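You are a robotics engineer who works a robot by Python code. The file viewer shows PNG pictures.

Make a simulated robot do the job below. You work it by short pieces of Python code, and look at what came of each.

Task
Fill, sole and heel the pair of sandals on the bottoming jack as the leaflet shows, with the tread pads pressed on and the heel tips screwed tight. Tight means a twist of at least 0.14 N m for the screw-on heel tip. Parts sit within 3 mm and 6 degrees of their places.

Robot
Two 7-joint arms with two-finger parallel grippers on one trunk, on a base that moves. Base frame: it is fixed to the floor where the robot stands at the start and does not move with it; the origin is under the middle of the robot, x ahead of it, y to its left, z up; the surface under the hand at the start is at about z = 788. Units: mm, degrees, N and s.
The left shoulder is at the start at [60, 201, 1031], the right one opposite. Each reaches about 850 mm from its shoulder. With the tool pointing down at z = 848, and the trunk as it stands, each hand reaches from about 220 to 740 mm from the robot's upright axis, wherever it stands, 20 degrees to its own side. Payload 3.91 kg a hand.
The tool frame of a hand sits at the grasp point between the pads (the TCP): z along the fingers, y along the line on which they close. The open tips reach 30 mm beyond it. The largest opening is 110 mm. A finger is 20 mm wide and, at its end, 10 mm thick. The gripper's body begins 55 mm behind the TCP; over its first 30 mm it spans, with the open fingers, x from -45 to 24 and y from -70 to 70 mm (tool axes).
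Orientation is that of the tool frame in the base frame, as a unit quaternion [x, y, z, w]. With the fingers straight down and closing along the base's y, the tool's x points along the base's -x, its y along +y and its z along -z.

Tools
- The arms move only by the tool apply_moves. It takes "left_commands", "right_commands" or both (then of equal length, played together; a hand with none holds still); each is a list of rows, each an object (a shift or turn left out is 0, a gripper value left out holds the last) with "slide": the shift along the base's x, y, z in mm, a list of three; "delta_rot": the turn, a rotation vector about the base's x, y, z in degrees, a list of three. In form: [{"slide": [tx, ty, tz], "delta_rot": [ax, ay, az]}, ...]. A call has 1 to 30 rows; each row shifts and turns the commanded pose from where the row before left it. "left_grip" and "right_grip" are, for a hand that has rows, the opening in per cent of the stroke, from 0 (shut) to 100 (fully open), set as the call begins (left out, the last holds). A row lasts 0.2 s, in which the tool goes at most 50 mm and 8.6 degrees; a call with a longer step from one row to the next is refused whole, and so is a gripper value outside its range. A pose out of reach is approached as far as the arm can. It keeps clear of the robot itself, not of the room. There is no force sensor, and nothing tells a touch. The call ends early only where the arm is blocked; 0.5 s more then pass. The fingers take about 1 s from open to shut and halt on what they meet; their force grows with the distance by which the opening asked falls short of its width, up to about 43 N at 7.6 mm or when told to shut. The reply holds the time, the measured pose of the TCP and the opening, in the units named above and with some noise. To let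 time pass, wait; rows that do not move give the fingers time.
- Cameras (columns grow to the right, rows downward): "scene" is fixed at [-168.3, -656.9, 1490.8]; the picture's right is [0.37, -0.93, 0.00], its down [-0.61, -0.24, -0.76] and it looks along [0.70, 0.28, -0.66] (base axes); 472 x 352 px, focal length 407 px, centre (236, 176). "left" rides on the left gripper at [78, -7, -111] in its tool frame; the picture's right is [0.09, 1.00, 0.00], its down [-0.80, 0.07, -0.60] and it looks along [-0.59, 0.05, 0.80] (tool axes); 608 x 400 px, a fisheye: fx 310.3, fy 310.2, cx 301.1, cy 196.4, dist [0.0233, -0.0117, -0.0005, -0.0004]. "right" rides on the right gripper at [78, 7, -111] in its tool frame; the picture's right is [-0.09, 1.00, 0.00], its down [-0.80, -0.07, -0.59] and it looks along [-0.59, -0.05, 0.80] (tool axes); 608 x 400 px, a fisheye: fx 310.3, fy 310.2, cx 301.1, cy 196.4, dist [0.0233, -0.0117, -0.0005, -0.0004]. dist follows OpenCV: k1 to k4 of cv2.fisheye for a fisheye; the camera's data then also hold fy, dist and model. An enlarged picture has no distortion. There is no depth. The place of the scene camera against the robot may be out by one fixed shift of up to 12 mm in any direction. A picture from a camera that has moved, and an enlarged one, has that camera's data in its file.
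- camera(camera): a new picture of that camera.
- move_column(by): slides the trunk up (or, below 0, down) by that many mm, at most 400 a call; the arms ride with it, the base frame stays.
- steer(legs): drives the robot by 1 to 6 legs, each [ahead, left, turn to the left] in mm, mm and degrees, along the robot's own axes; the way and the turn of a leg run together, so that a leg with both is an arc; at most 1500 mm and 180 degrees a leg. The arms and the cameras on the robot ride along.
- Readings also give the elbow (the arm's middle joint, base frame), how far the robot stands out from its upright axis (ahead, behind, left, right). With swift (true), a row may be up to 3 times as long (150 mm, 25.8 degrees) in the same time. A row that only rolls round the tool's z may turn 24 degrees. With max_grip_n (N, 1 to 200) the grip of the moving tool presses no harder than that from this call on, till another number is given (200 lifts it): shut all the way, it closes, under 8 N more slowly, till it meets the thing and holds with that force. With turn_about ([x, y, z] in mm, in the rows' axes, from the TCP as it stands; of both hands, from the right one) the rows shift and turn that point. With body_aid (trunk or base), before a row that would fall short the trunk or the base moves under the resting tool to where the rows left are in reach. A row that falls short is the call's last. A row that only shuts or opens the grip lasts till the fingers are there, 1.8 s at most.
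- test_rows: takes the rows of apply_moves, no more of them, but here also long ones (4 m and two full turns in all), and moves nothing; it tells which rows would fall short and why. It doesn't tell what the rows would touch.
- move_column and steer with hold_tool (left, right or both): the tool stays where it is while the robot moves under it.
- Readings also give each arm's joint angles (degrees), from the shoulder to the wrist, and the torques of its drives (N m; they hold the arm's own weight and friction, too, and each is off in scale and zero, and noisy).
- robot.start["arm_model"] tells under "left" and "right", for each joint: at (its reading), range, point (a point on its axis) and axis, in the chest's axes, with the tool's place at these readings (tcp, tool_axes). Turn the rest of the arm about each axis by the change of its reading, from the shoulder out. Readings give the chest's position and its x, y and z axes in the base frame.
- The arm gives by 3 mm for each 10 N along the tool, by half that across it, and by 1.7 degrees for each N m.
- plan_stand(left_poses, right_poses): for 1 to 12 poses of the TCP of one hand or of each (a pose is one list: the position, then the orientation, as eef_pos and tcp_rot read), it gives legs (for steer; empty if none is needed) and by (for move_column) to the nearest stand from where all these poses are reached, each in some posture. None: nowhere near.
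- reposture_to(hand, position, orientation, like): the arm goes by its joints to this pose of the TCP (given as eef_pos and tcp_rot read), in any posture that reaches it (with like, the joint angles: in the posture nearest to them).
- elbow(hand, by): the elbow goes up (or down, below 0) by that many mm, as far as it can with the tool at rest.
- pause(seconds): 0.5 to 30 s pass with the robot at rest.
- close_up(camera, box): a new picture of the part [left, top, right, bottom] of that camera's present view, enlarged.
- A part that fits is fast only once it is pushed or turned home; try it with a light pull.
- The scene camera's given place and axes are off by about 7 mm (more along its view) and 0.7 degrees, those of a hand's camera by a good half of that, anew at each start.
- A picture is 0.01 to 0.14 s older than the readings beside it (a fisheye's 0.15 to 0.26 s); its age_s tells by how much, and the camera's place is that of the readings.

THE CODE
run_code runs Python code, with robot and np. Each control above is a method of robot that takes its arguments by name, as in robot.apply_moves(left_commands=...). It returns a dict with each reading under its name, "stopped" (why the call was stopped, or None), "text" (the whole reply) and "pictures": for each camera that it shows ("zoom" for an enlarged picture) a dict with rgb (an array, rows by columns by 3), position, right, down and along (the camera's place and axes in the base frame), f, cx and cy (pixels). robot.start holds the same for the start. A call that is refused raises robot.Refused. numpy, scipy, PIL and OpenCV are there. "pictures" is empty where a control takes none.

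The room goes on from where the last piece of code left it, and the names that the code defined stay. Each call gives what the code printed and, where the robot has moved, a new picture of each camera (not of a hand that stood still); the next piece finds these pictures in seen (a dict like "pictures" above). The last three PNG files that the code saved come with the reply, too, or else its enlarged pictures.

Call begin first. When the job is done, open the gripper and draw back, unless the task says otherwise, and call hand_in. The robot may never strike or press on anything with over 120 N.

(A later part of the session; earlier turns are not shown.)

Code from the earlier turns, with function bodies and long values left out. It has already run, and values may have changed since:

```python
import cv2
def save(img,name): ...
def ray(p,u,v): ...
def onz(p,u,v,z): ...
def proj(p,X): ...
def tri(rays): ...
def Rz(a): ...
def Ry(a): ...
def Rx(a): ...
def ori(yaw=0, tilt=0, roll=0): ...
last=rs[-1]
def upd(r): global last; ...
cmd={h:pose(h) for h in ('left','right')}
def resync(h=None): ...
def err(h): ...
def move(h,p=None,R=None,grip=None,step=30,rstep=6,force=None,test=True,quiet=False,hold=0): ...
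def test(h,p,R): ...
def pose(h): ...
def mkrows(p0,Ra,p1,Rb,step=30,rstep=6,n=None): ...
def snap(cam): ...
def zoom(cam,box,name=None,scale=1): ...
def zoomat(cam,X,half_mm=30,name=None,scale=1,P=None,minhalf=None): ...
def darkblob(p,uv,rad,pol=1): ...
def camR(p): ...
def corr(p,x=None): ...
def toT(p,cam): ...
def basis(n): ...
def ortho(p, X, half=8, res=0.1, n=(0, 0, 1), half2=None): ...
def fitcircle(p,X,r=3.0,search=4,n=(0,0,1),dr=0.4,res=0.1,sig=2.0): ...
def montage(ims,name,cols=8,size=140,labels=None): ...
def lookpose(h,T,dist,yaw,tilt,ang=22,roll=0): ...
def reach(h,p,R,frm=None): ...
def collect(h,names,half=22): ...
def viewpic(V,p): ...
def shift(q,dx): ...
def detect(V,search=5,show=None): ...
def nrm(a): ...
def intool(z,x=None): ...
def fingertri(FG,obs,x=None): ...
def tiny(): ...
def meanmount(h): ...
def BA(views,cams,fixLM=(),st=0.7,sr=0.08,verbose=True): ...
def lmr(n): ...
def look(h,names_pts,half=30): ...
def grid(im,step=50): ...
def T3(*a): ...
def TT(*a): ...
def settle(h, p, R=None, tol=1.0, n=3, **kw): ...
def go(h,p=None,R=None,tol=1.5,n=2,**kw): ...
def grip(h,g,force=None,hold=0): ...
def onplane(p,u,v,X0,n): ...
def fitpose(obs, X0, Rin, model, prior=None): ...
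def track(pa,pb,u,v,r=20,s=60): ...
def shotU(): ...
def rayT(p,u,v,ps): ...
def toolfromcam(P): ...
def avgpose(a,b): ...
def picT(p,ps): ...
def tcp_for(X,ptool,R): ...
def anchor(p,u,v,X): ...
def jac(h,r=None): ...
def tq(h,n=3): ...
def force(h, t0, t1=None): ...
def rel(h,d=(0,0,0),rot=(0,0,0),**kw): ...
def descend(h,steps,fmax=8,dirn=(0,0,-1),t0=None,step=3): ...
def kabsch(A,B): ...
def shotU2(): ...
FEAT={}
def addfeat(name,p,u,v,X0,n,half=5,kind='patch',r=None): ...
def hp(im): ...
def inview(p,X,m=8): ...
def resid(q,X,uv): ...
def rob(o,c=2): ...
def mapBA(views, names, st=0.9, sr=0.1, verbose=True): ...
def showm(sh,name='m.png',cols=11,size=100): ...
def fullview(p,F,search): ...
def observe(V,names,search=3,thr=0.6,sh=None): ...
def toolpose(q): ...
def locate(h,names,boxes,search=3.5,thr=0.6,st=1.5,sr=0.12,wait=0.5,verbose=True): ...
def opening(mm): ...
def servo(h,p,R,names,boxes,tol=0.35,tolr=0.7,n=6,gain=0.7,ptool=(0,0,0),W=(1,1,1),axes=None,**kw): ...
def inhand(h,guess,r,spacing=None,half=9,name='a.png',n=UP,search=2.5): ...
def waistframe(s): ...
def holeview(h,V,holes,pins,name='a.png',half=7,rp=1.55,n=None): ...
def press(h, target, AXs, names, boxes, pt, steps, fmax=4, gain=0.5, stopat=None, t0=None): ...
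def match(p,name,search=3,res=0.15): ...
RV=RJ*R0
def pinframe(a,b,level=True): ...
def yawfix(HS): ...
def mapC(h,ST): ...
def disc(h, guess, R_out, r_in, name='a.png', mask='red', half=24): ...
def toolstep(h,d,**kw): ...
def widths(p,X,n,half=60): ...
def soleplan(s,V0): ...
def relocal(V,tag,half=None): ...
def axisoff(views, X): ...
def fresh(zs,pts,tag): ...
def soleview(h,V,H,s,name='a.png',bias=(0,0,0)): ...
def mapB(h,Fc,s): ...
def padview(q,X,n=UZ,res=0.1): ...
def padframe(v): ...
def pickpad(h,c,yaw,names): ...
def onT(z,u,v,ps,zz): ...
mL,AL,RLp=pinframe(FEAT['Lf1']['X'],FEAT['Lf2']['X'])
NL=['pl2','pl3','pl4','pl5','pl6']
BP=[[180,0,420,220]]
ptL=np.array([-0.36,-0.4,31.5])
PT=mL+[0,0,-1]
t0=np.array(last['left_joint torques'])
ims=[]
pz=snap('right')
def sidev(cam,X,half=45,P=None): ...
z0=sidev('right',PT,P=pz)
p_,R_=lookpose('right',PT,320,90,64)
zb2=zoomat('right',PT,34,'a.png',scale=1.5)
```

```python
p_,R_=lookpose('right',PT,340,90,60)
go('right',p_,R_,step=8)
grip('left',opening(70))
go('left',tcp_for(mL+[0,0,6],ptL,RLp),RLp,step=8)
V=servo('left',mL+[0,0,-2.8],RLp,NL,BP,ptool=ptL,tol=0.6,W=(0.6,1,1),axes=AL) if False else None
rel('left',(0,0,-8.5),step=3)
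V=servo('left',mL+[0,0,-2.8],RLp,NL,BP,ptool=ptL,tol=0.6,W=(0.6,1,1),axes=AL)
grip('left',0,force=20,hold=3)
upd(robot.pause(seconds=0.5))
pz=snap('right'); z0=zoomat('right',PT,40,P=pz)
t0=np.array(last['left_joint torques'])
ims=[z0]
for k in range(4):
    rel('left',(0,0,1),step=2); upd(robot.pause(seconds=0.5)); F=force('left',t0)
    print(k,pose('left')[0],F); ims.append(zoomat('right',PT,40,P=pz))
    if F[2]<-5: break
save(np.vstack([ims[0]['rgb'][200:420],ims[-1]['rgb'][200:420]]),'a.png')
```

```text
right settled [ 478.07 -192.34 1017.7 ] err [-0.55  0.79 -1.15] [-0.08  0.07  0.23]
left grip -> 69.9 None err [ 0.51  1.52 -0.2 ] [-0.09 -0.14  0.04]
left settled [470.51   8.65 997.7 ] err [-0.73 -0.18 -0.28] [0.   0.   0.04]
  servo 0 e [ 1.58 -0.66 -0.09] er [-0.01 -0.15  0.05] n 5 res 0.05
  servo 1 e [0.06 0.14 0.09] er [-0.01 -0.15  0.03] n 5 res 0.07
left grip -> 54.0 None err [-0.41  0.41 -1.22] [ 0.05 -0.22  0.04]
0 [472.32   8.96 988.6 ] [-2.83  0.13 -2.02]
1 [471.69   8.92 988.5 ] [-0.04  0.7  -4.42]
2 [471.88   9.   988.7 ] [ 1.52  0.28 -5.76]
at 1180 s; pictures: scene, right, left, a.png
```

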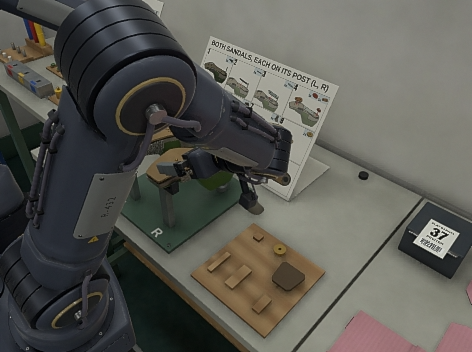

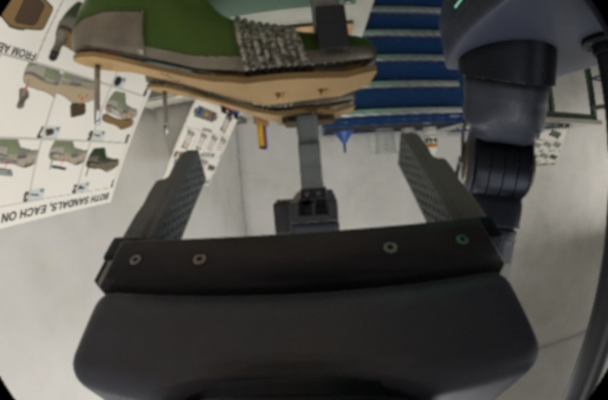

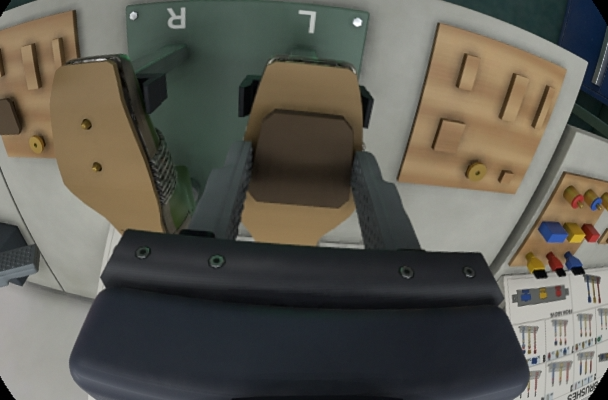

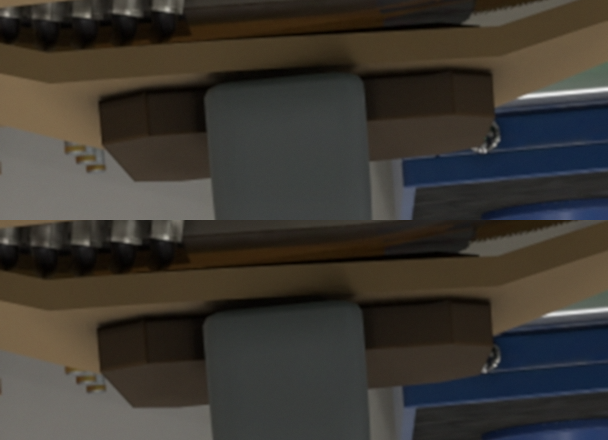

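```python
rel('left',(0,0,1),step=2); upd(robot.pause(seconds=0.5)); print(pose('left')[0],force('left',t0)); z1=zoomat('right',PT,40,P=pz)
V=locate('left',NL,BP)
save(np.vstack([ims[0]['rgb'][200:420],z1['rgb'][200:420]]),'a.png')
rel('left',(0,0,-3.5),step=2); upd(robot.pause(seconds=0.5)); print(pose('left')[0],force('left',t0))
V=locate('left',NL,BP)
grip('left',opening(70),hold=2)
rel('left',(0,0,30),step=6)
```

```text
[472.41   9.   989.2 ] [ 1.19  0.63 -5.94]
  loc [472.56   8.7  990.25] dx [ 0.1   0.6  -0.5  -0.04  0.    0.05] sd [0.18 0.18 0.19] {'pl2': 0.04, 'pl3': 0.02, 'pl4': 0.02, 'pl5': 0.01, 'pl6': 0.05}
[471.77   8.2  989.5 ] [-4.53  0.25  0.02]
  loc [471.33   8.58 988.91] dx [-0.58  0.45 -0.6   0.01  0.1   0.05] sd [0.18 0.18 0.18] {'pl2': 0.04, 'pl3': 0.01, 'pl4': 0.01, 'pl5': 0.02, 'pl6': 0.06}
left grip -> 69.9 None err [-0.68 -0.24 -0.82] [-0.02  0.11  0.04]
at 1186 s; pictures: scene, left, a.png
```

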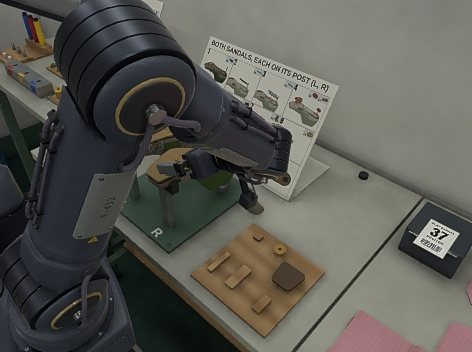

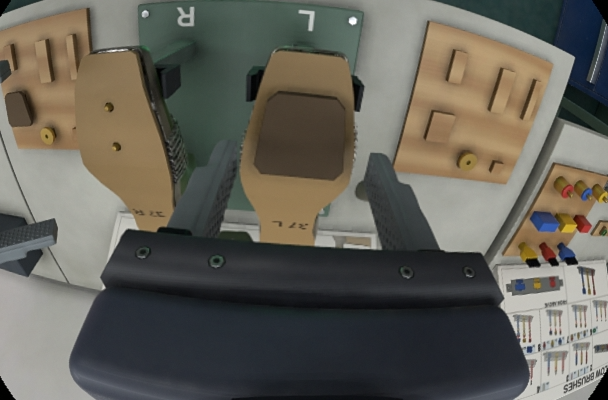

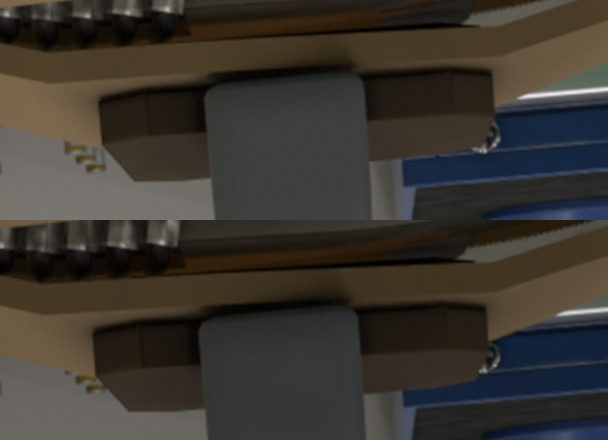

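```python
go('left',(480,30,1090),RV); go('left',(500,230,1100),RV,grip=100)
go('right',cmd['right'][0]+[0,-60,70],cmd['right'][1]); go('right',(520,-400,1060),RV)
cR=np.array([526.6,-410.4,801.3]); yR=1.7
V=pickpad('right',cR,yR,['padR0','padR1','padR4','Ryel'])
zz=zoom('right',[180,0,420,220]); q=intool(zz)
im,f=ortho(q,np.array([0,0,25.5]),36,0.12); save(np.clip(im*2.2,0,255).astype(np.uint8),'b.png')
```

```text
left settled [ 481.25   30.6  1090.  ] err [ 1.25  0.6  -0.  ] [-0.14  0.09 -0.13]
left settled [ 499.83  230.35 1101.4 ] err [-0.17  0.35  1.4 ] [-0.02  0.11 -0.13]
right settled [ 478.03 -254.44 1088.4 ] err [-0.58 -1.31 -0.45] [-0.13  0.1   0.17]
right settled [ 519.58 -399.34 1059.8 ] err [-0.42  0.66 -0.2 ] [-0.14  0.09  0.09]
right settled [ 526.17 -409.81  866.8 ] err [-0.43  0.59 -0.  ] [-0.09 -0.14 -0.28]
right settled [ 527.19 -409.4   840.4 ] err [ 0.59  1.   -0.4 ] [0.29 0.3  0.19]
  servo 0 e [ 0.02 -0.36 -0.18] er [-0.24 -0.23 -0.27] n 3 res 0.05
{'padR0': 0.05, 'padR1': 0.02, 'padR4': 0.02}
  servo 0 e [ 0.27 -2.07 -0.1 ] er [-0.21 -0.3  -0.23] n 2 res 0.01
  servo 1 e [ 0.18  0.24 -0.67] er [-0.24 -0.19 -0.29] n 2 res 0.01
  servo 2 e [-0.73  0.3   0.18] er [-0.23 -0.19 -0.26] n 2 res 0.03
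{'padR0': 0.02, 'padR1': 0.03} [0.37 0.37 0.37 0.11 0.12 0.1 ]
right grip -> 54.0 None err [1.4  1.13 0.64] [0.04 0.36 0.31]
at 1210 s; pictures: scene, right, left, b.png
```

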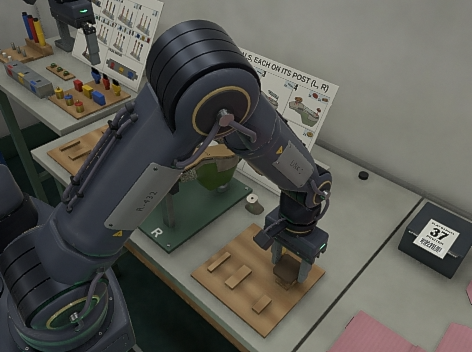

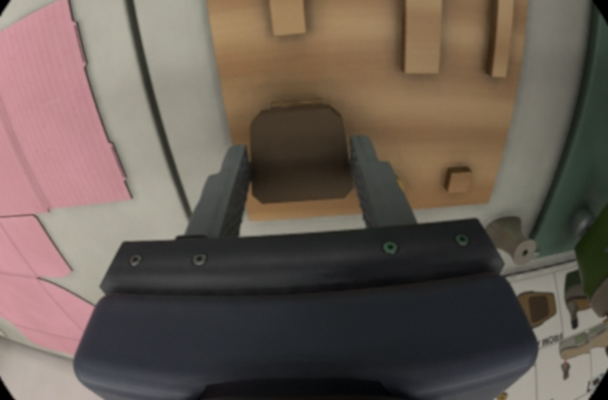

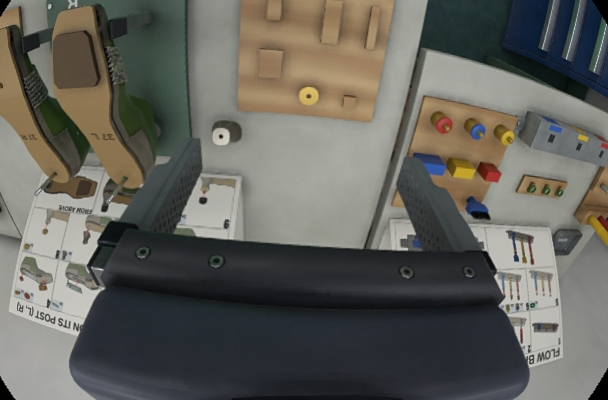

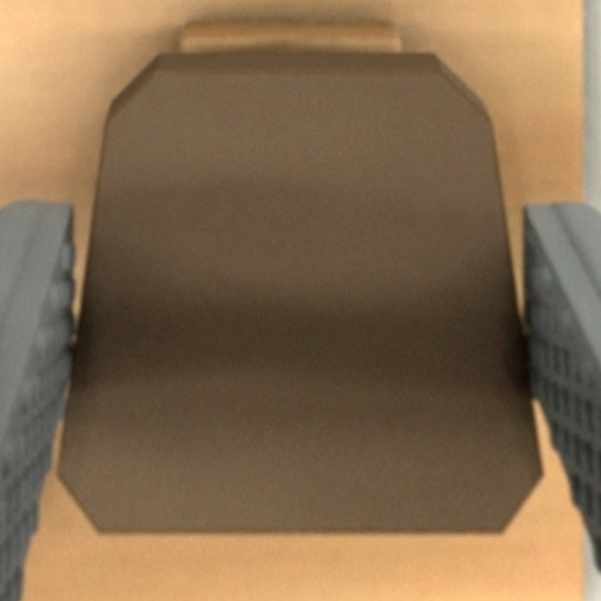

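```python
mR,AR,RRp=pinframe(FEAT['Rf1']['X'],FEAT['Rf2']['X']); print(mR,AR)
ptR=np.array([-1.26,0.05,31.5]); NR=['pr2','pr3','pr4','pr5','pr7']
go('right',(500,-400,1050),RV)
go('right',tcp_for(mR+[0,0,55],ptR,RRp),RRp)
go('right',tcp_for(mR+[0,0,10],ptR,RRp),RRp,step=12)
V=servo('right',mR+[0,0,10],RRp,NR,BP,ptool=ptR,tol=0.6,W=(1,1,0.5),axes=AR); print(V['e'])
save(V['z'][0]['rgb'],'a.png')
q=intool(V['z'][0]); 
im,f=ortho(q,np.array([0,0,25.5]),36,0.12); save(np.clip(im*2.2,0,255).astype(np.uint8),'b.png')
```

```text
[ 476.24 -121.3   960.86] [[ 1.    0.04  0.  ]
 [-0.04  1.    0.  ]
 [ 0.   -0.    1.  ]]
right settled [ 500.26 -401.02 1050.1 ] err [ 0.26 -1.02  0.1 ] [-0.04 -0.36  0.21]
right settled [ 474.07 -122.27 1046.8 ] err [-0.91 -0.88 -0.56] [-0.36  0.04 -0.08]
right settled [ 474.64 -122.36 1002.1 ] err [-0.34 -0.97 -0.26] [ 0.34  0.07 -0.08]
  servo 0 e [0.4  0.2  0.02] er [-0.33 -0.09  0.19] n 5 res 0.06
{'pr2': 0.03, 'pr3': 0.02, 'pr4': 0.03, 'pr5': 0.02, 'pr7': 0.06}
at 1219 s; pictures: scene, right, a.png, b.png
```

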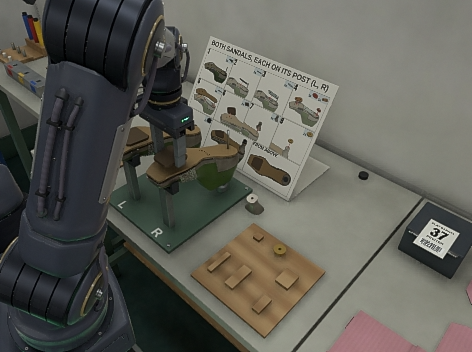

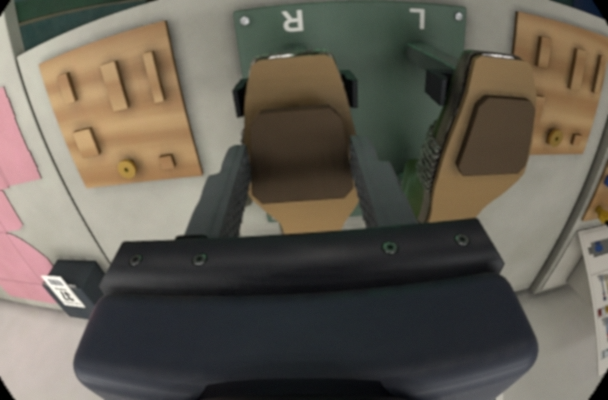

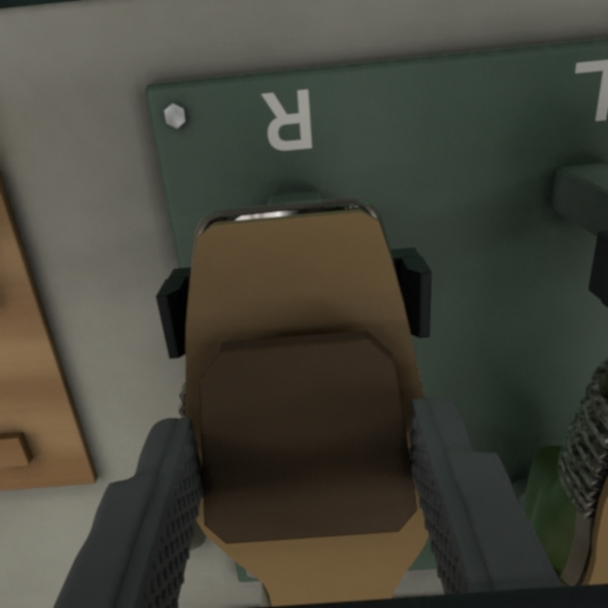

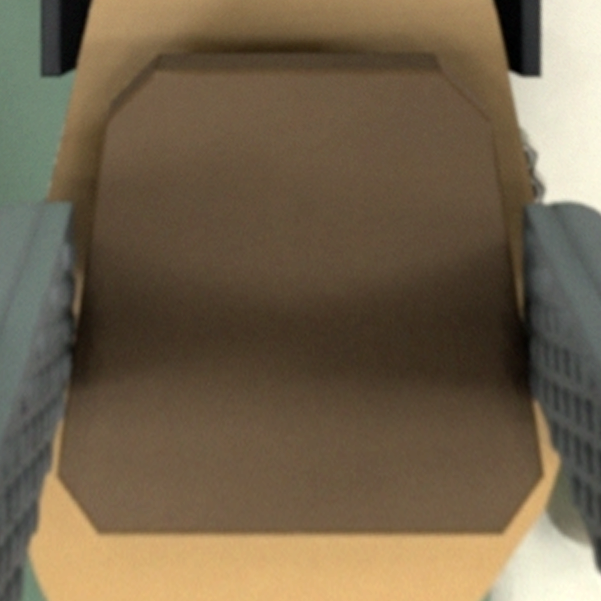

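```python
rel('right',(0,0,-8),step=3)
V=servo('right',mR+[0,0,1.5],RRp,NR,BP,ptool=ptR,tol=0.4,W=(1,1,0.4),axes=AR); print(V['ok'],V['e'])
if V['ok']:
    t0=np.array(last['right_joint torques'])
    V=press('right',mR,AR,NR,BP,ptR,[1]*8,fmax=5,t0=t0,gain=0.35)
q=intool(V['z'][0]); 
im,f=ortho(q,np.array([0,0,25.5]),36,0.12); save(np.clip(im*2.2,0,255).astype(np.uint8),'b.png')
```

```text
servo 0 e [2.21 0.73 0.22] er [-0.3  -0.11  0.17] n 5 res 0.04
  servo 1 e [ 0.38 -0.42 -0.23] er [-0.3  -0.09  0.21] n 5 res 0.05
  servo 2 e [-0.09  0.1  -0.13] er [-0.31 -0.09  0.19] n 5 res 0.04
True {'pr2': 0.02, 'pr3': 0.02, 'pr4': 0.01, 'pr5': 0.01, 'pr7': 0.04}
  step 1 at [ 0.29 -0.4   0.97] F [ 0.06 -0.01 -0.01] n 5 res 0.04
  step 1 at [ 0.08 -0.35 -0.31] F [ 0.09 -0.04 -0.1 ] n 5 res 0.04
  step 1 at [ 0.21 -0.43 -1.16] F [ 0.08 -0.08  0.15] n 5 res 0.05
  step 1 at [-0.08  0.03 -1.84] F [ 0.35 -0.18  0.36] n 5 res 0.05
  step 1 at [ 0.41 -0.05 -2.47] F [-0.4  -0.43  0.58] n 5 res 0.05
  step 1 at [ 1.12  0.11 -3.73] F [-0.03 -0.08  0.21] n 5 res 0.06
  step 1 at [ 0.55 -0.2  -4.33] F [ 2.06 -0.58  0.65] n 5 res 0.05
  step 1 at [ 0.56 -0.3  -5.02] F [1.76 1.22 2.94] n 5 res 0.04
at 1231 s; pictures: scene, right, b.png
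```

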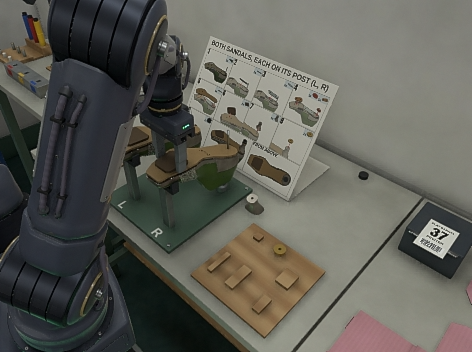

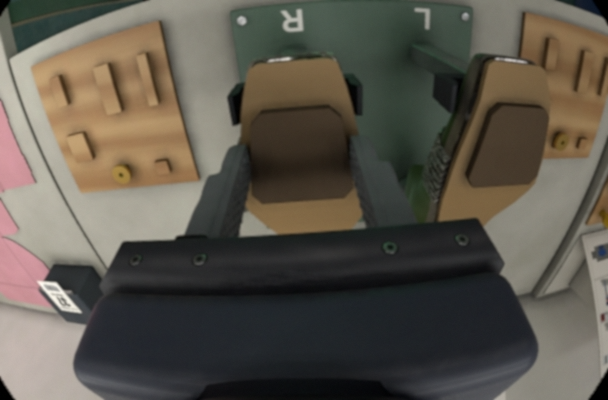

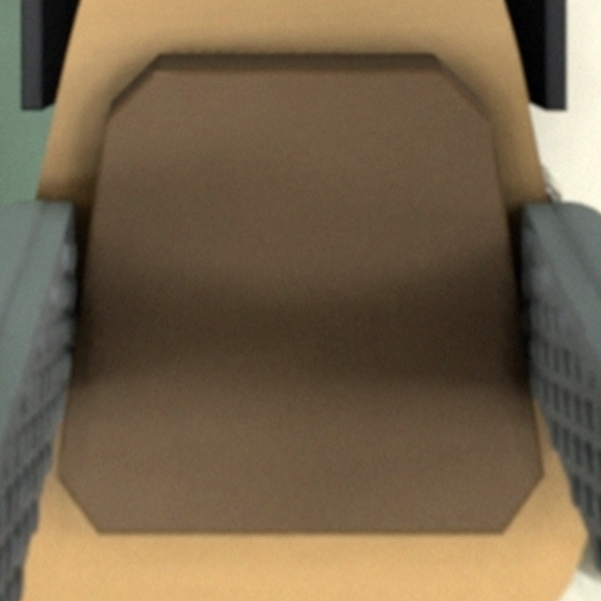

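```python
grip('right',opening(70),hold=2)
rel('right',(0,0,25),step=6)
grip('right',0,force=200)
PTR=mR+[0,0,-1]
p_,R_=lookpose('left',PTR,330,-90,58)
print(p_,reach('left',p_,R_)[0])
go('left',p_+[0,50,60],R_); go('left',p_,R_,step=12)
go('right',[mR[0],mR[1],998],RRp,step=5)
upd(robot.pause(seconds=0.6))
pz=snap('left'); z0=zoomat('left',PTR,40,P=pz); ims=[z0]
save(z0['rgb'],'a.png')
```

```text
right grip -> 69.8 None err [-0.82 -1.01  2.64] [0.34 0.07 0.17]
right grip -> 0.0 None err [-2.41 -0.04  0.64] [0.2  0.16 0.04]
[ 483.24   68.22 1024.49] True
left settled [ 483.57  117.87 1083.4 ] err [ 0.34 -0.35 -1.09] [-0.09  0.04 -0.21]
left settled [ 482.87   67.61 1024.2 ] err [-0.36 -0.61 -0.29] [ 0.02  0.03 -0.09]
right settled [ 475.12 -121.95  997.7 ] err [-1.11 -0.65 -0.3 ] [0.2  0.16 0.04]
at 1244 s; pictures: scene, right, left, a.png
```

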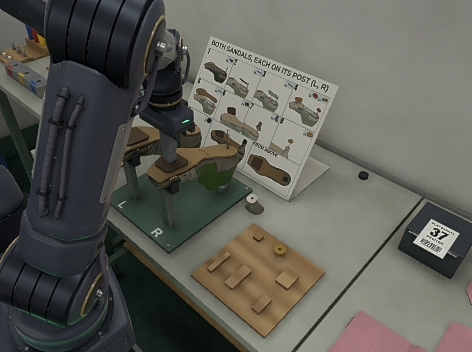

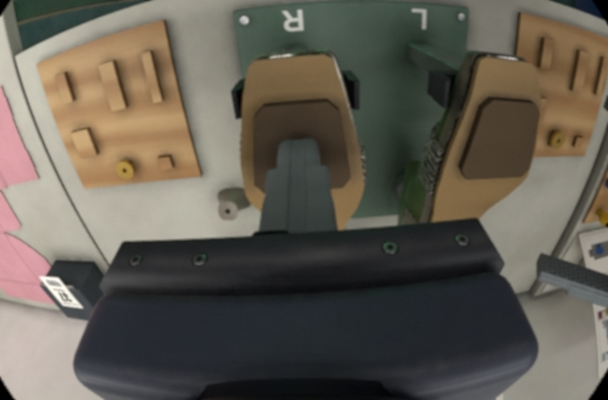

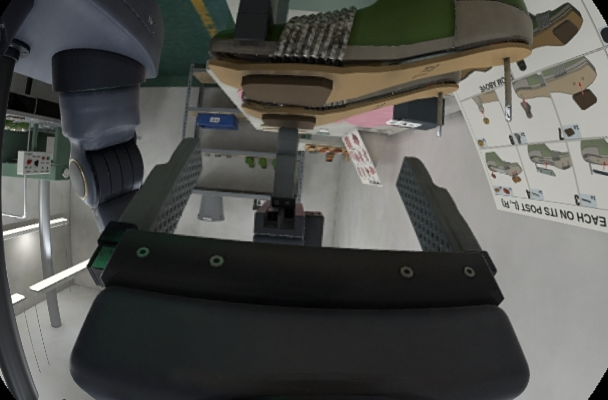

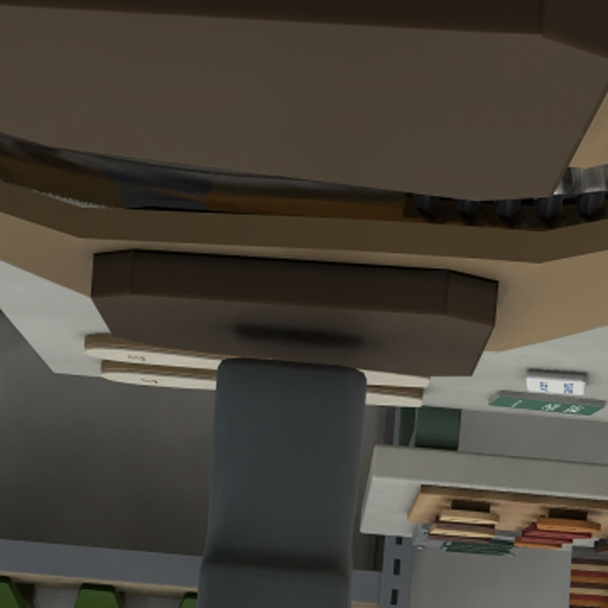

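```python
t0=np.array(last['right_joint torques'])
def subshift(a,b,y0,y1,x0,x1,m=20):
    r=cv2.matchTemplate(b[y0-m:y1+m,x0-m:x1+m],a[y0:y1,x0:x1],cv2.TM_CCOEFF_NORMED); _,mx,_,l=cv2.minMaxLoc(r)
    x,y=l; dx=dy=0
    if 0<x<2*m: dx=0.5*(r[y,x-1]-r[y,x+1])/(r[y,x-1]-2*r[y,x]+r[y,x+1])
    if 0<y<2*m: dy=0.5*(r[y-1,x]-r[y+1,x])/(r[y-1,x]-2*r[y,x]+r[y+1,x])
    return np.round([x-m+dx,y-m+dy,mx],2)
gr=lambda z: cv2.cvtColor(z['rgb'],cv2.COLOR_RGB2GRAY).astype(np.float32)
for k,d in enumerate([2,2,1.5,1.5,1.5,1.5,1.5,1.5,1.5,1.5,1.5,1.5,1.5]):
    rel('right',(0,0,-d),step=2); F=force('right',t0)
    upd(robot.pause(seconds=0.5)); F2=force('right',t0)
    z=zoomat('left',PTR,40,P=pz); ims.append(z)
    print(k,'z',pose('right')[0],'F',F2,'pad',subshift(gr(z0),gr(z),295,372,430,500),'sole',subshift(gr(z0),gr(z),205,262,440,585))
    if F2[2]>36: break
save(np.vstack([ims[0]['rgb'][180:420],ims[-1]['rgb'][180:420]]),'a.png')
rel('right',(0,0,18),step=4); rel('right',(0,0,20),step=8)
```

```text
0 z [ 473.55 -121.3   995.8 ] F [ 0.   -0.07  0.25] pad [-0.08 -0.18  1.  ] sole [-0.07 -0.05  1.  ]
1 z [ 474.46 -121.14  995.3 ] F [ 1.29 -0.26  3.47] pad [1.97 3.22 1.  ] sole [1.26 4.75 0.98]
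2 z [ 474.55 -121.1   995.3 ] F [ 0.73 -0.75  4.05] pad [2.27 3.28 0.99] sole [ 1.09 -0.18  1.  ]
3 z [ 474.42 -121.04  995.2 ] F [ 1.62 -0.14  8.75] pad [2.24 4.31 0.99] sole [1.08 0.96 0.99]
4 z [ 474.42 -121.04  995.2 ] F [ 1.25 -0.53 13.03] pad [3.2  3.32 0.99] sole [1.74 0.52 0.99]
5 z [ 474.42 -121.04  995.2 ] F [-0.91 -2.17 17.12] pad [5.14 2.46 0.99] sole [3.97 0.01 1.  ]
6 z [ 474.48 -120.91  995.2 ] F [-1.17 -2.78 21.37] pad [6.82 0.9  0.99] sole [ 5.53 -1.13  0.99]
7 z [ 474.39 -120.95  995.2 ] F [ 0.04 -2.03 23.84] pad [5.83 0.79 0.99] sole [ 4.52 -1.27  0.99]
8 z [ 474.39 -120.95  995.2 ] F [ 0.02 -2.09 25.85] pad [6.92 0.24 0.99] sole [ 5.83 -1.66  0.99]
9 z [ 474.39 -120.95  995.2 ] F [-0.02 -2.39 27.77] pad [7.21 1.16 0.99] sole [ 6.7  -2.1   0.99]
10 z [ 474.39 -120.95  995.2 ] F [-1.51 -1.49 29.83] pad [ 9.01 -0.17  0.99] sole [ 8.28 -2.63  0.99]
11 z [ 474.39 -120.95  995.2 ] F [-0.33 -2.8  31.88] pad [ 9.02 -0.78  0.99] sole [ 8.12 -3.02  0.99]
12 z [ 474.35 -120.86  995.2 ] F [-0.29 -3.51 36.17] pad [10.2  -0.02  0.99] sole [ 9.77 -3.2   0.99]
at 1258 s; pictures: scene, right, a.png
```

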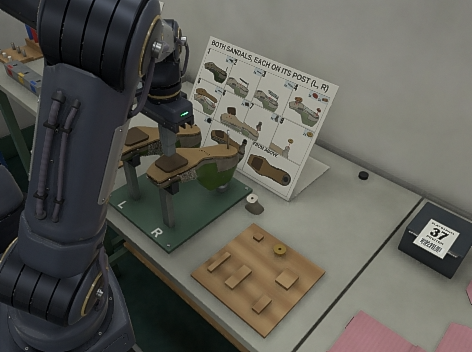

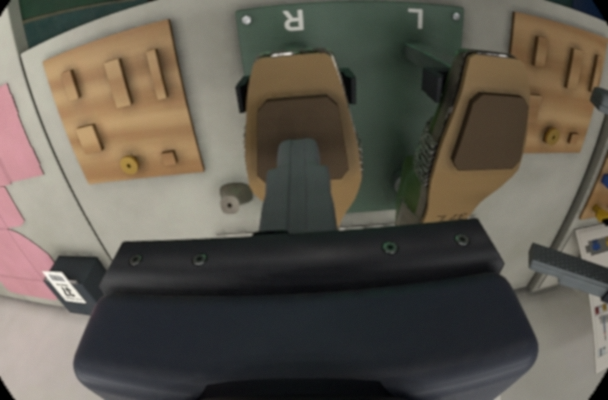

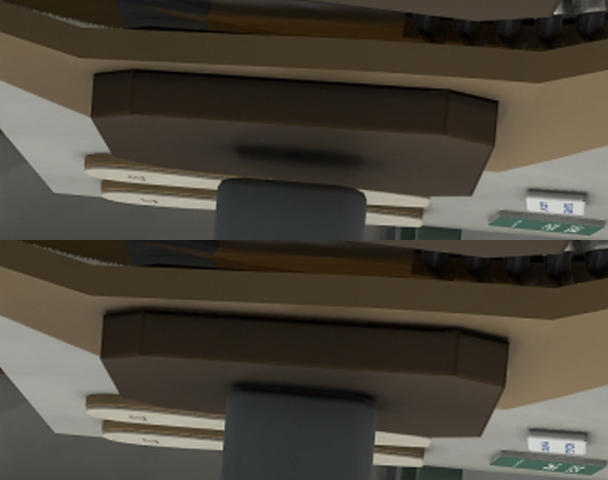

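```python
grip('right',opening(70))
go('right',tcp_for(mR+[0,0,6],ptR,RRp),RRp,step=8)
rel('right',(0,0,-8.5),step=3)
V=servo('right',mR+[0.4,0,-2.8],RRp,NR,BP,ptool=ptR,tol=0.6,W=(0.6,1,1),axes=AR)
grip('right',0,force=20,hold=3)
upd(robot.pause(seconds=0.5))
pz=snap('left'); z0=zoomat('left',PTR,40,P=pz)
t0=np.array(last['right_joint torques'])
ims=[z0]; tot=0
for k in range(5):
    rel('right',(0,0,1),step=2); tot+=1; upd(robot.pause(seconds=0.5)); F=force('right',t0)
    z=zoomat('left',PTR,40,P=pz); ims.append(z)
    print(k,pose('right')[0],F,'pad',subshift(gr(z0),gr(z),295,372,430,500),'sole',subshift(gr(z0),gr(z),205,262,440,585),'bg',subshift(gr(z0),gr(z),360,420,490,585))
    if F[2]<-4.5: break
save(np.vstack([ims[0]['rgb'][180:420],ims[-1]['rgb'][180:420]]),'a.png')
rel('right',(0,0,-tot+0.5),step=2); upd(robot.pause(seconds=0.5)); print(pose('right')[0],force('right',t0))
grip('right',opening(70),hold=2)
rel('right',(0,0,30),step=6)
```

```text
right grip -> 69.8 None err [-1.76 -0.92 -0.7 ] [0.2  0.16 0.17]
right settled [ 474.29 -122.29  998.  ] err [-0.69 -0.9  -0.36] [0.2  0.16 0.17]
  servo 0 e [ 1.89 -0.18 -0.15] er [-0.17 -0.18 -0.08] n 5 res 0.03
  servo 1 e [0.27 0.34 0.41] er [-0.18 -0.18 -0.11] n 5 res 0.05
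right grip -> 53.7 None err [-2.04 -0.5  -0.66] [ 0.36 -0.04  0.28]
0 [ 474.1  -121.83  989.1 ] [ 0.37  0.18 -2.73] pad [-0.91 -0.1   1.  ] sole [-0.52 -0.59  0.99] bg [ 0.21 -0.09  0.99]
1 [ 474.1  -121.83  989.1 ] [ 0.21  0.22 -2.94] pad [-0.91  0.08  1.  ] sole [-0.75 -0.24  1.  ] bg [-0.16  0.01  1.  ]
2 [ 473.41 -122.    990.1 ] [-0.83  0.66 -5.41] pad [-3.7  1.3  1. ] sole [-4.13  0.21  1.  ] bg [ 0.02 -0.02  1.  ]
[ 473.36 -122.13  989.9 ] [-2.76  1.6  -0.54]
right grip -> 69.5 None err [-1.95  0.08 -0.36] [0.34 0.07 0.04]
at 1273 s; pictures: scene, right, a.png
```

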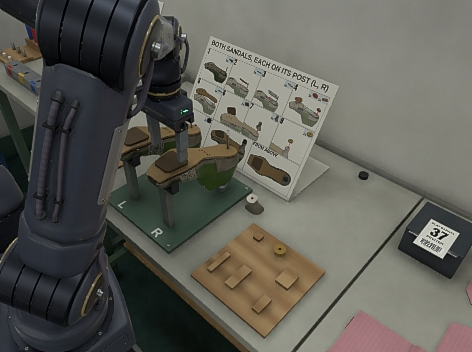

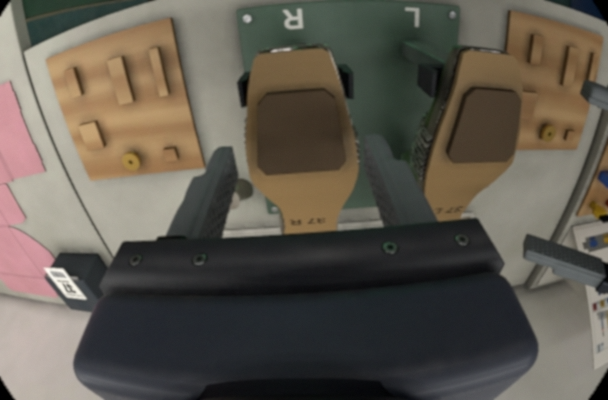

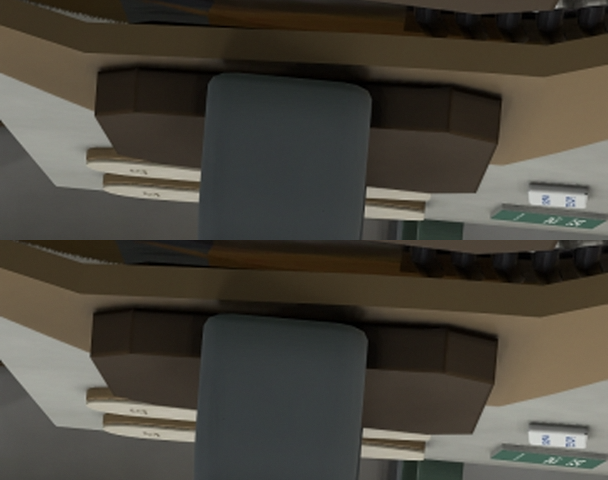

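```python
go('right',(480,-130,1100),RV); go('right',(480,-400,1100),RV,grip=100)
go('left',cmd['left'][0]+[0,30,90],cmd['left'][1])
TL=np.array([765,-90,880.])
p_,R_=lookpose('left',TL,330,-25,18); print(p_,reach('left',p_,R_)[0])
go('left',p_,R_)
upd(robot.pause(seconds=0.6))
P=snap('left')
nL=np.array([-259,0,157.]); nL/=np.linalg.norm(nL)
z=zoomat('left',TL,190,P=P); 
save(cv2.rotate(z['rgb'],cv2.ROTATE_180),'a.png')
```

```text
right settled [ 480.42 -129.28 1099.9 ] err [ 0.42  0.72 -0.1 ] [ 0.02 -0.11 -0.02]
right settled [ 480.33 -400.15 1100.7 ] err [ 0.33 -0.15  0.7 ] [ 0.02 -0.11  0.09]
left settled [ 484.13   97.87 1114.3 ] err [ 0.9  -0.35 -0.19] [-0.02  0.07  0.18]
[ 674.03  -39.86 1051.33] True
left settled [ 674.2   -40.76 1050.8 ] err [ 0.17 -0.9  -0.53] [ 0.14  0.02 -0.21]
at 1284 s; pictures: scene, right, left, a.png
```

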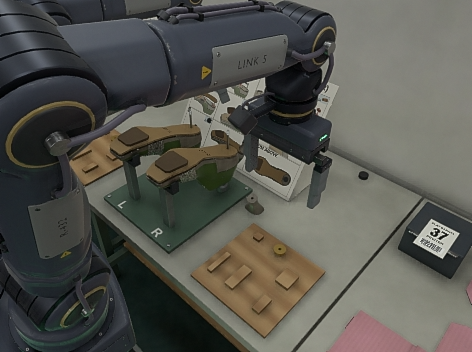

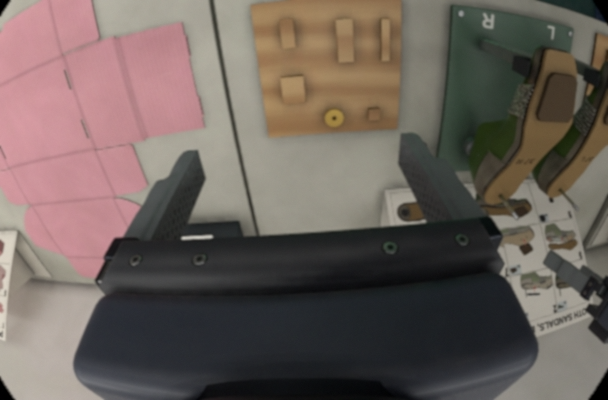

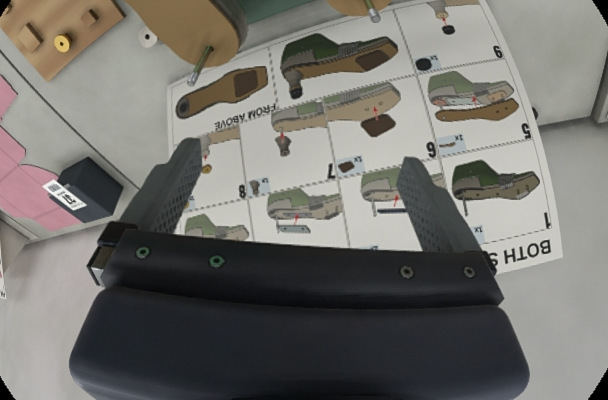

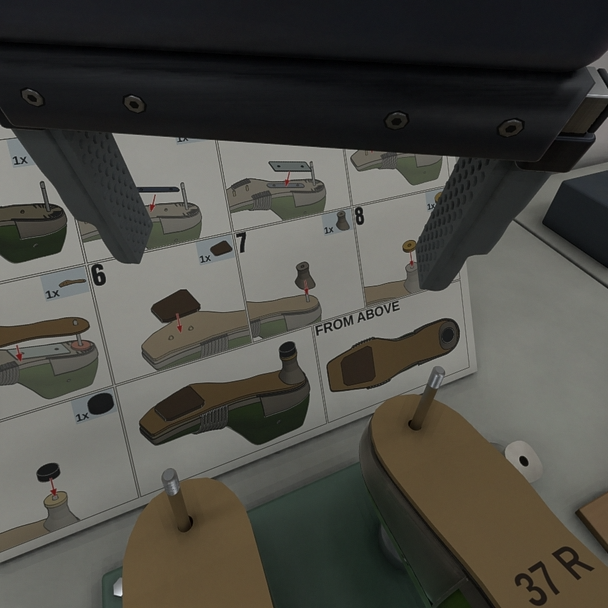

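```python
r=lambda z: cv2.rotate(z['rgb'],cv2.ROTATE_180)
a=zoom('left',[255,110,315,170]); b=zoom('left',[265,45,325,105]); c=zoom('left',[165,75,225,135]); d=zoom('left',[415,0,475,60])
save(np.vstack([np.hstack([r(a),r(b)]),np.hstack([r(c),r(d)])]),'a.png')
```

```text
at 1284 s; pictures: a.png
```

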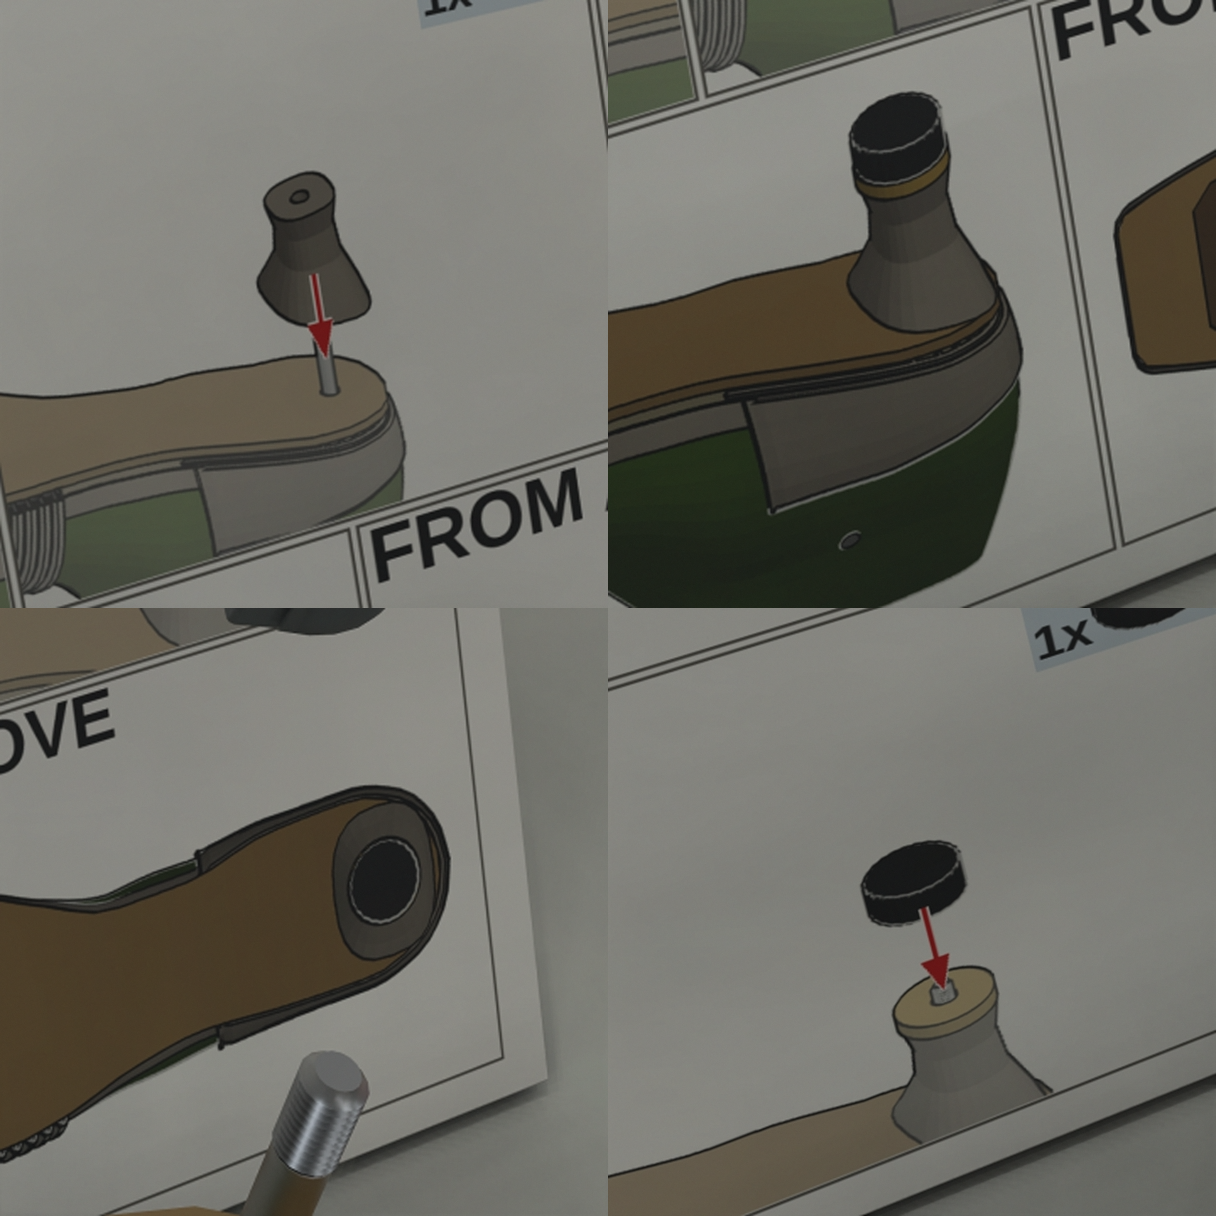

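```python
print(list(FEAT.keys()))
go('left',(600,130,1080),RV)
HL=FEAT['Lheel']['X']
hv=[]
for yaw,tilt,dist in [(0,-20,230),(0,-37,230),(-90,45,230),(-90,10,230)]:
    p_,R_=lookpose('left',HL-[0,0,12],dist,yaw,tilt); print(p_,reach('left',p_,R_)[0])
```

```text
['Lstrap', 'Lstamp', 'Lcc1', 'Lcc2', 'Lletter', 'LpleatA', 'LpleatB', 'Ls1', 'Ls2', 'Lstrap2', 'Lcork1', 'Lcork2', 'Lfelt1', 'Lfelt2', 'Lsh1', 'Lsh2', 'Lyel', 'Lred', 'Lheel', 'Lsole1', 'Lsole2', 'Rheel', 'Rcork1', 'Rcork2', 'Rfelt1', 'Rfelt2', 'Rsh1', 'Rsh2', 'Ryel', 'Rred', 'Rsole1', 'Rsole2', 'Rstrap', 'Rstamp', 'Rcc1', 'Rcc2', 'Rletter', 'RpleatA', 'RpleatB', 'Rdot', 'Rstrap2', 'Rs1', 'Rs2', 'Ldot1', 'Ldot2', 'Lrib1', 'Lrib2', 'Lred2', 'Rdot1', 'Rrib1', 'Rrib2', 'Rrib3', 'Ltstamp', 'LtcA', 'LtcB', 'LsfA', 'LsfB', 'LchA', 'LchB', 'Ljl', 'Ltdot', 'Lf1', 'Lf2', 'Rtstamp', 'RtcA', 'RtcB', 'RsfA', 'RsfB', 'RchA', 'RchB', 'Rjl', 'Rtdot', 'Rf1', 'Rf2', 'Rl1', 'Rl2', 'Rl3', 'Rl4', 'Rl5', 'Rl6', 'Rl7', 'Rjc', 'RfcA', 'RfcB', 'Rfh', 'Rst', 'Ll1', 'Ll2', 'Ll3', 'Ll4', 'Ll5', 'Ll6', 'Ll7', 'Ll8', 'Ljc', 'LfcA', 'LfcB', 'Lfh', 'Lst', 'Lsole3', 'Ltext', 'Llc', 'aLheel', 'aLyel', 'aRyel', 'aRheel', 'aRsole1', 'aRsole2', 'aRstrap', 'aRfh', 'aRfcA', 'aRfcB', 'Rsole3', 'Rtext', 'b0', 'b1', 'b2', 'b3', 'b4', 'b5', 'b6', 'b7', 'b8', 'b9', 'b10', 'b11', 'pr0', 'pr1', 'pr2', 'pr3', 'pr4', 'pr5', 'pr6', 'pr7', 'pl0', 'pl1', 'pl2', 'pl3', 'pl4', 'pl5', 'pl6', 'pl7', 'padL0', 'padL1', 'padL2', 'padL3', 'padR0', 'padR1', 'padR2', 'padR3', 'padR4']
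left settled [ 599.55  129.87 1079.3 ] err [-0.45 -0.13 -0.7 ] [-0.09 -0.14  0.21]
[640.91 136.49 908.  ] True
[668.62 136.49 895.69] True
[620.6  207.56 875.65] True
[620.6  155.28 908.4 ] True
at 1288 s; pictures: scene, left
```

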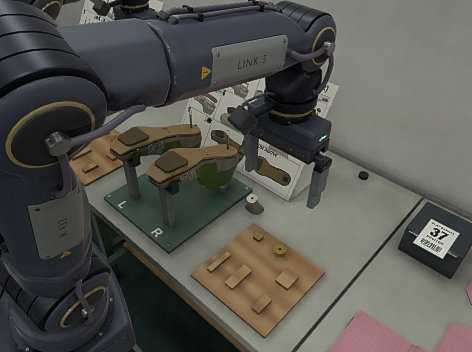

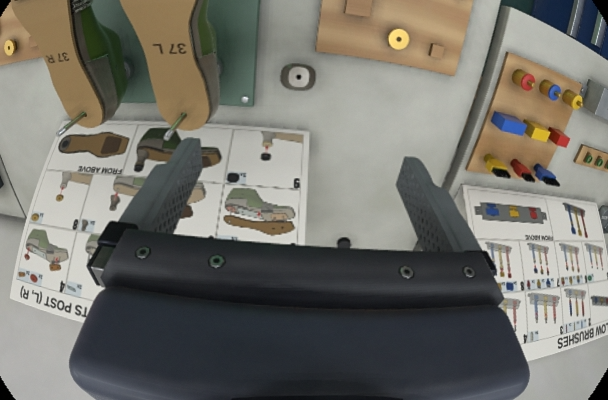

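```python
upd(robot.pause(seconds=0.5))
h0=zoomat('left',HL-[0,0,10],34)
grip('left',opening(60))
p_,R_=lookpose('left',HL-[0,0,12],260,-90,50); print(p_)
go('left',(610,240,1000),ori(-45,20)); go('left',p_+[0,10,60],R_); go('left',p_,R_,step=12)
upd(robot.pause(seconds=0.6))
h1=zoomat('left',HL-[0,0,18],34)
save(np.hstack([h0['rgb'],cv2.rotate(h1['rgb'],cv2.ROTATE_180)]),'a.png'); print(h0['position'],h1['position'])
```

```text
left grip -> 61.9 None err [-1.55  0.17  0.1 ] [-0.07  0.34  0.32]
[620.6  241.59 877.87]
left settled [ 610.21  239.94 1000.1 ] err [ 0.21 -0.06  0.1 ] [0.15 0.04 0.1 ]
left settled [620.34 251.58 936.9 ] err [-0.26 -0.02 -0.97] [-0.02  0.32 -0.05]
left settled [619.87 242.73 877.8 ] err [-0.73  1.14 -0.07] [-0.17  0.18  0.08]
[ 515.24  117.94 1196.94] [611.2  384.87 888.88]
at 1301 s; pictures: scene, left, a.png
```

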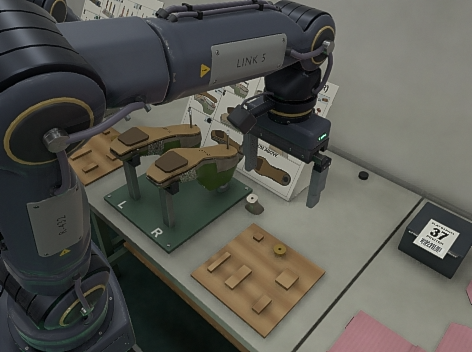

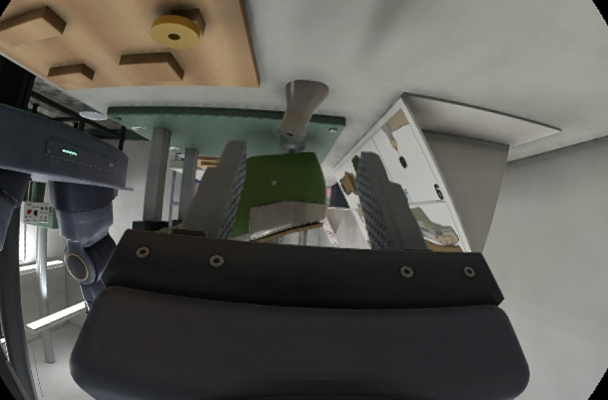

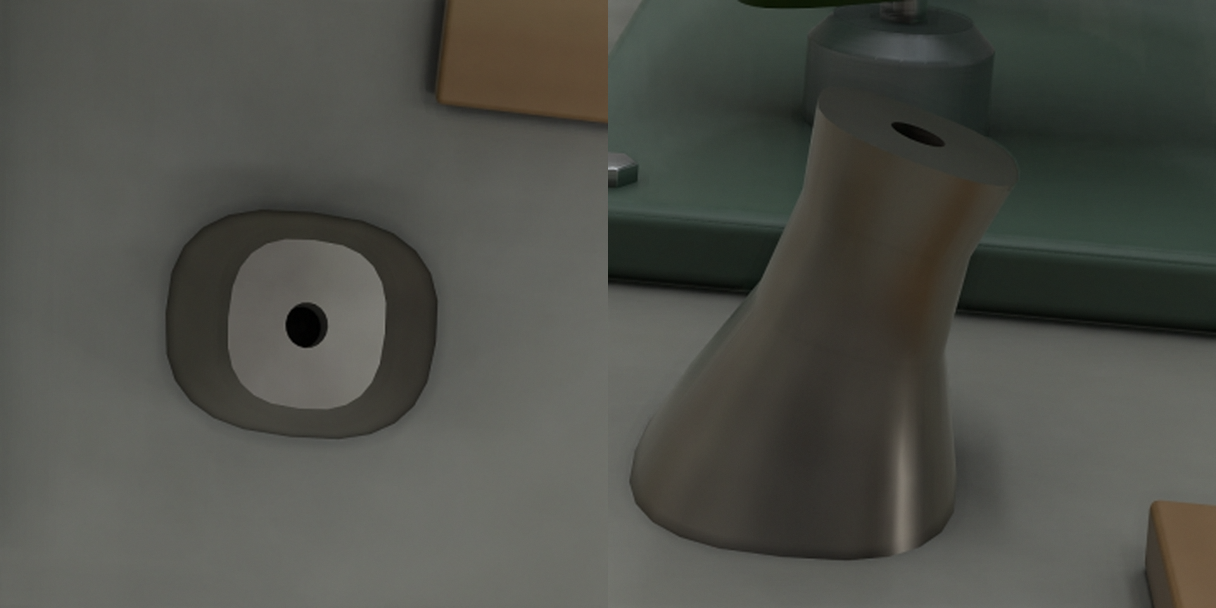

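```python
nH=Rz(2.2).apply(nrm(14.8))
c0=fitcircle(h0,HL,3.25,3,nH); c1=fitcircle(h1,HL,3.25,3,nH)
XH,e=tri([c0['ray'],c1['ray']]); print(XH,e,c0['r'],c1['r'])
ia,fa=ortho(h0,XH,30,0.1,nH)
# side: vertical plane through the axis
def sideortho(p,X,e_up,e_right,half=32,res=0.1):
    N=int(half/res); a=-np.arange(-N,N+1)*res; b=np.arange(-N,N+1)*res
    G=X[None,None]+a[:,None,None]*np.asarray(e_up)+b[None,:,None]*np.asarray(e_right)
    uv=proj(p,G).astype(np.float32); return cv2.remap(p['rgb'],uv[...,0],uv[...,1],cv2.INTER_CUBIC)
e1,e2,_=basis(nH)
ib=sideortho(h1,XH-20*nH,nH,e1)
for im in (ia,ib):
    N=im.shape[0]//2
    for k in range(-300,301,100):
        cv2.line(im,(N+k,0),(N+k,12),(0,255,0),1); cv2.line(im,(0,N+k),(12,N+k),(0,255,0),1)
    im[::4,N]=(0,255,0); im[N,::4]=(0,255,0)
save(np.hstack([np.clip(ia*1.5,0,255).astype(np.uint8),np.clip(ib[20:621,20:621]*1.5,0,255).astype(np.uint8)]),'a.png')
```

```text
[613.35 129.8  821.58] [0.6479573368180935, 0.6479573368180264] 3.19383610758155 3.1616718497886946
at 1301 s; pictures: a.png
```

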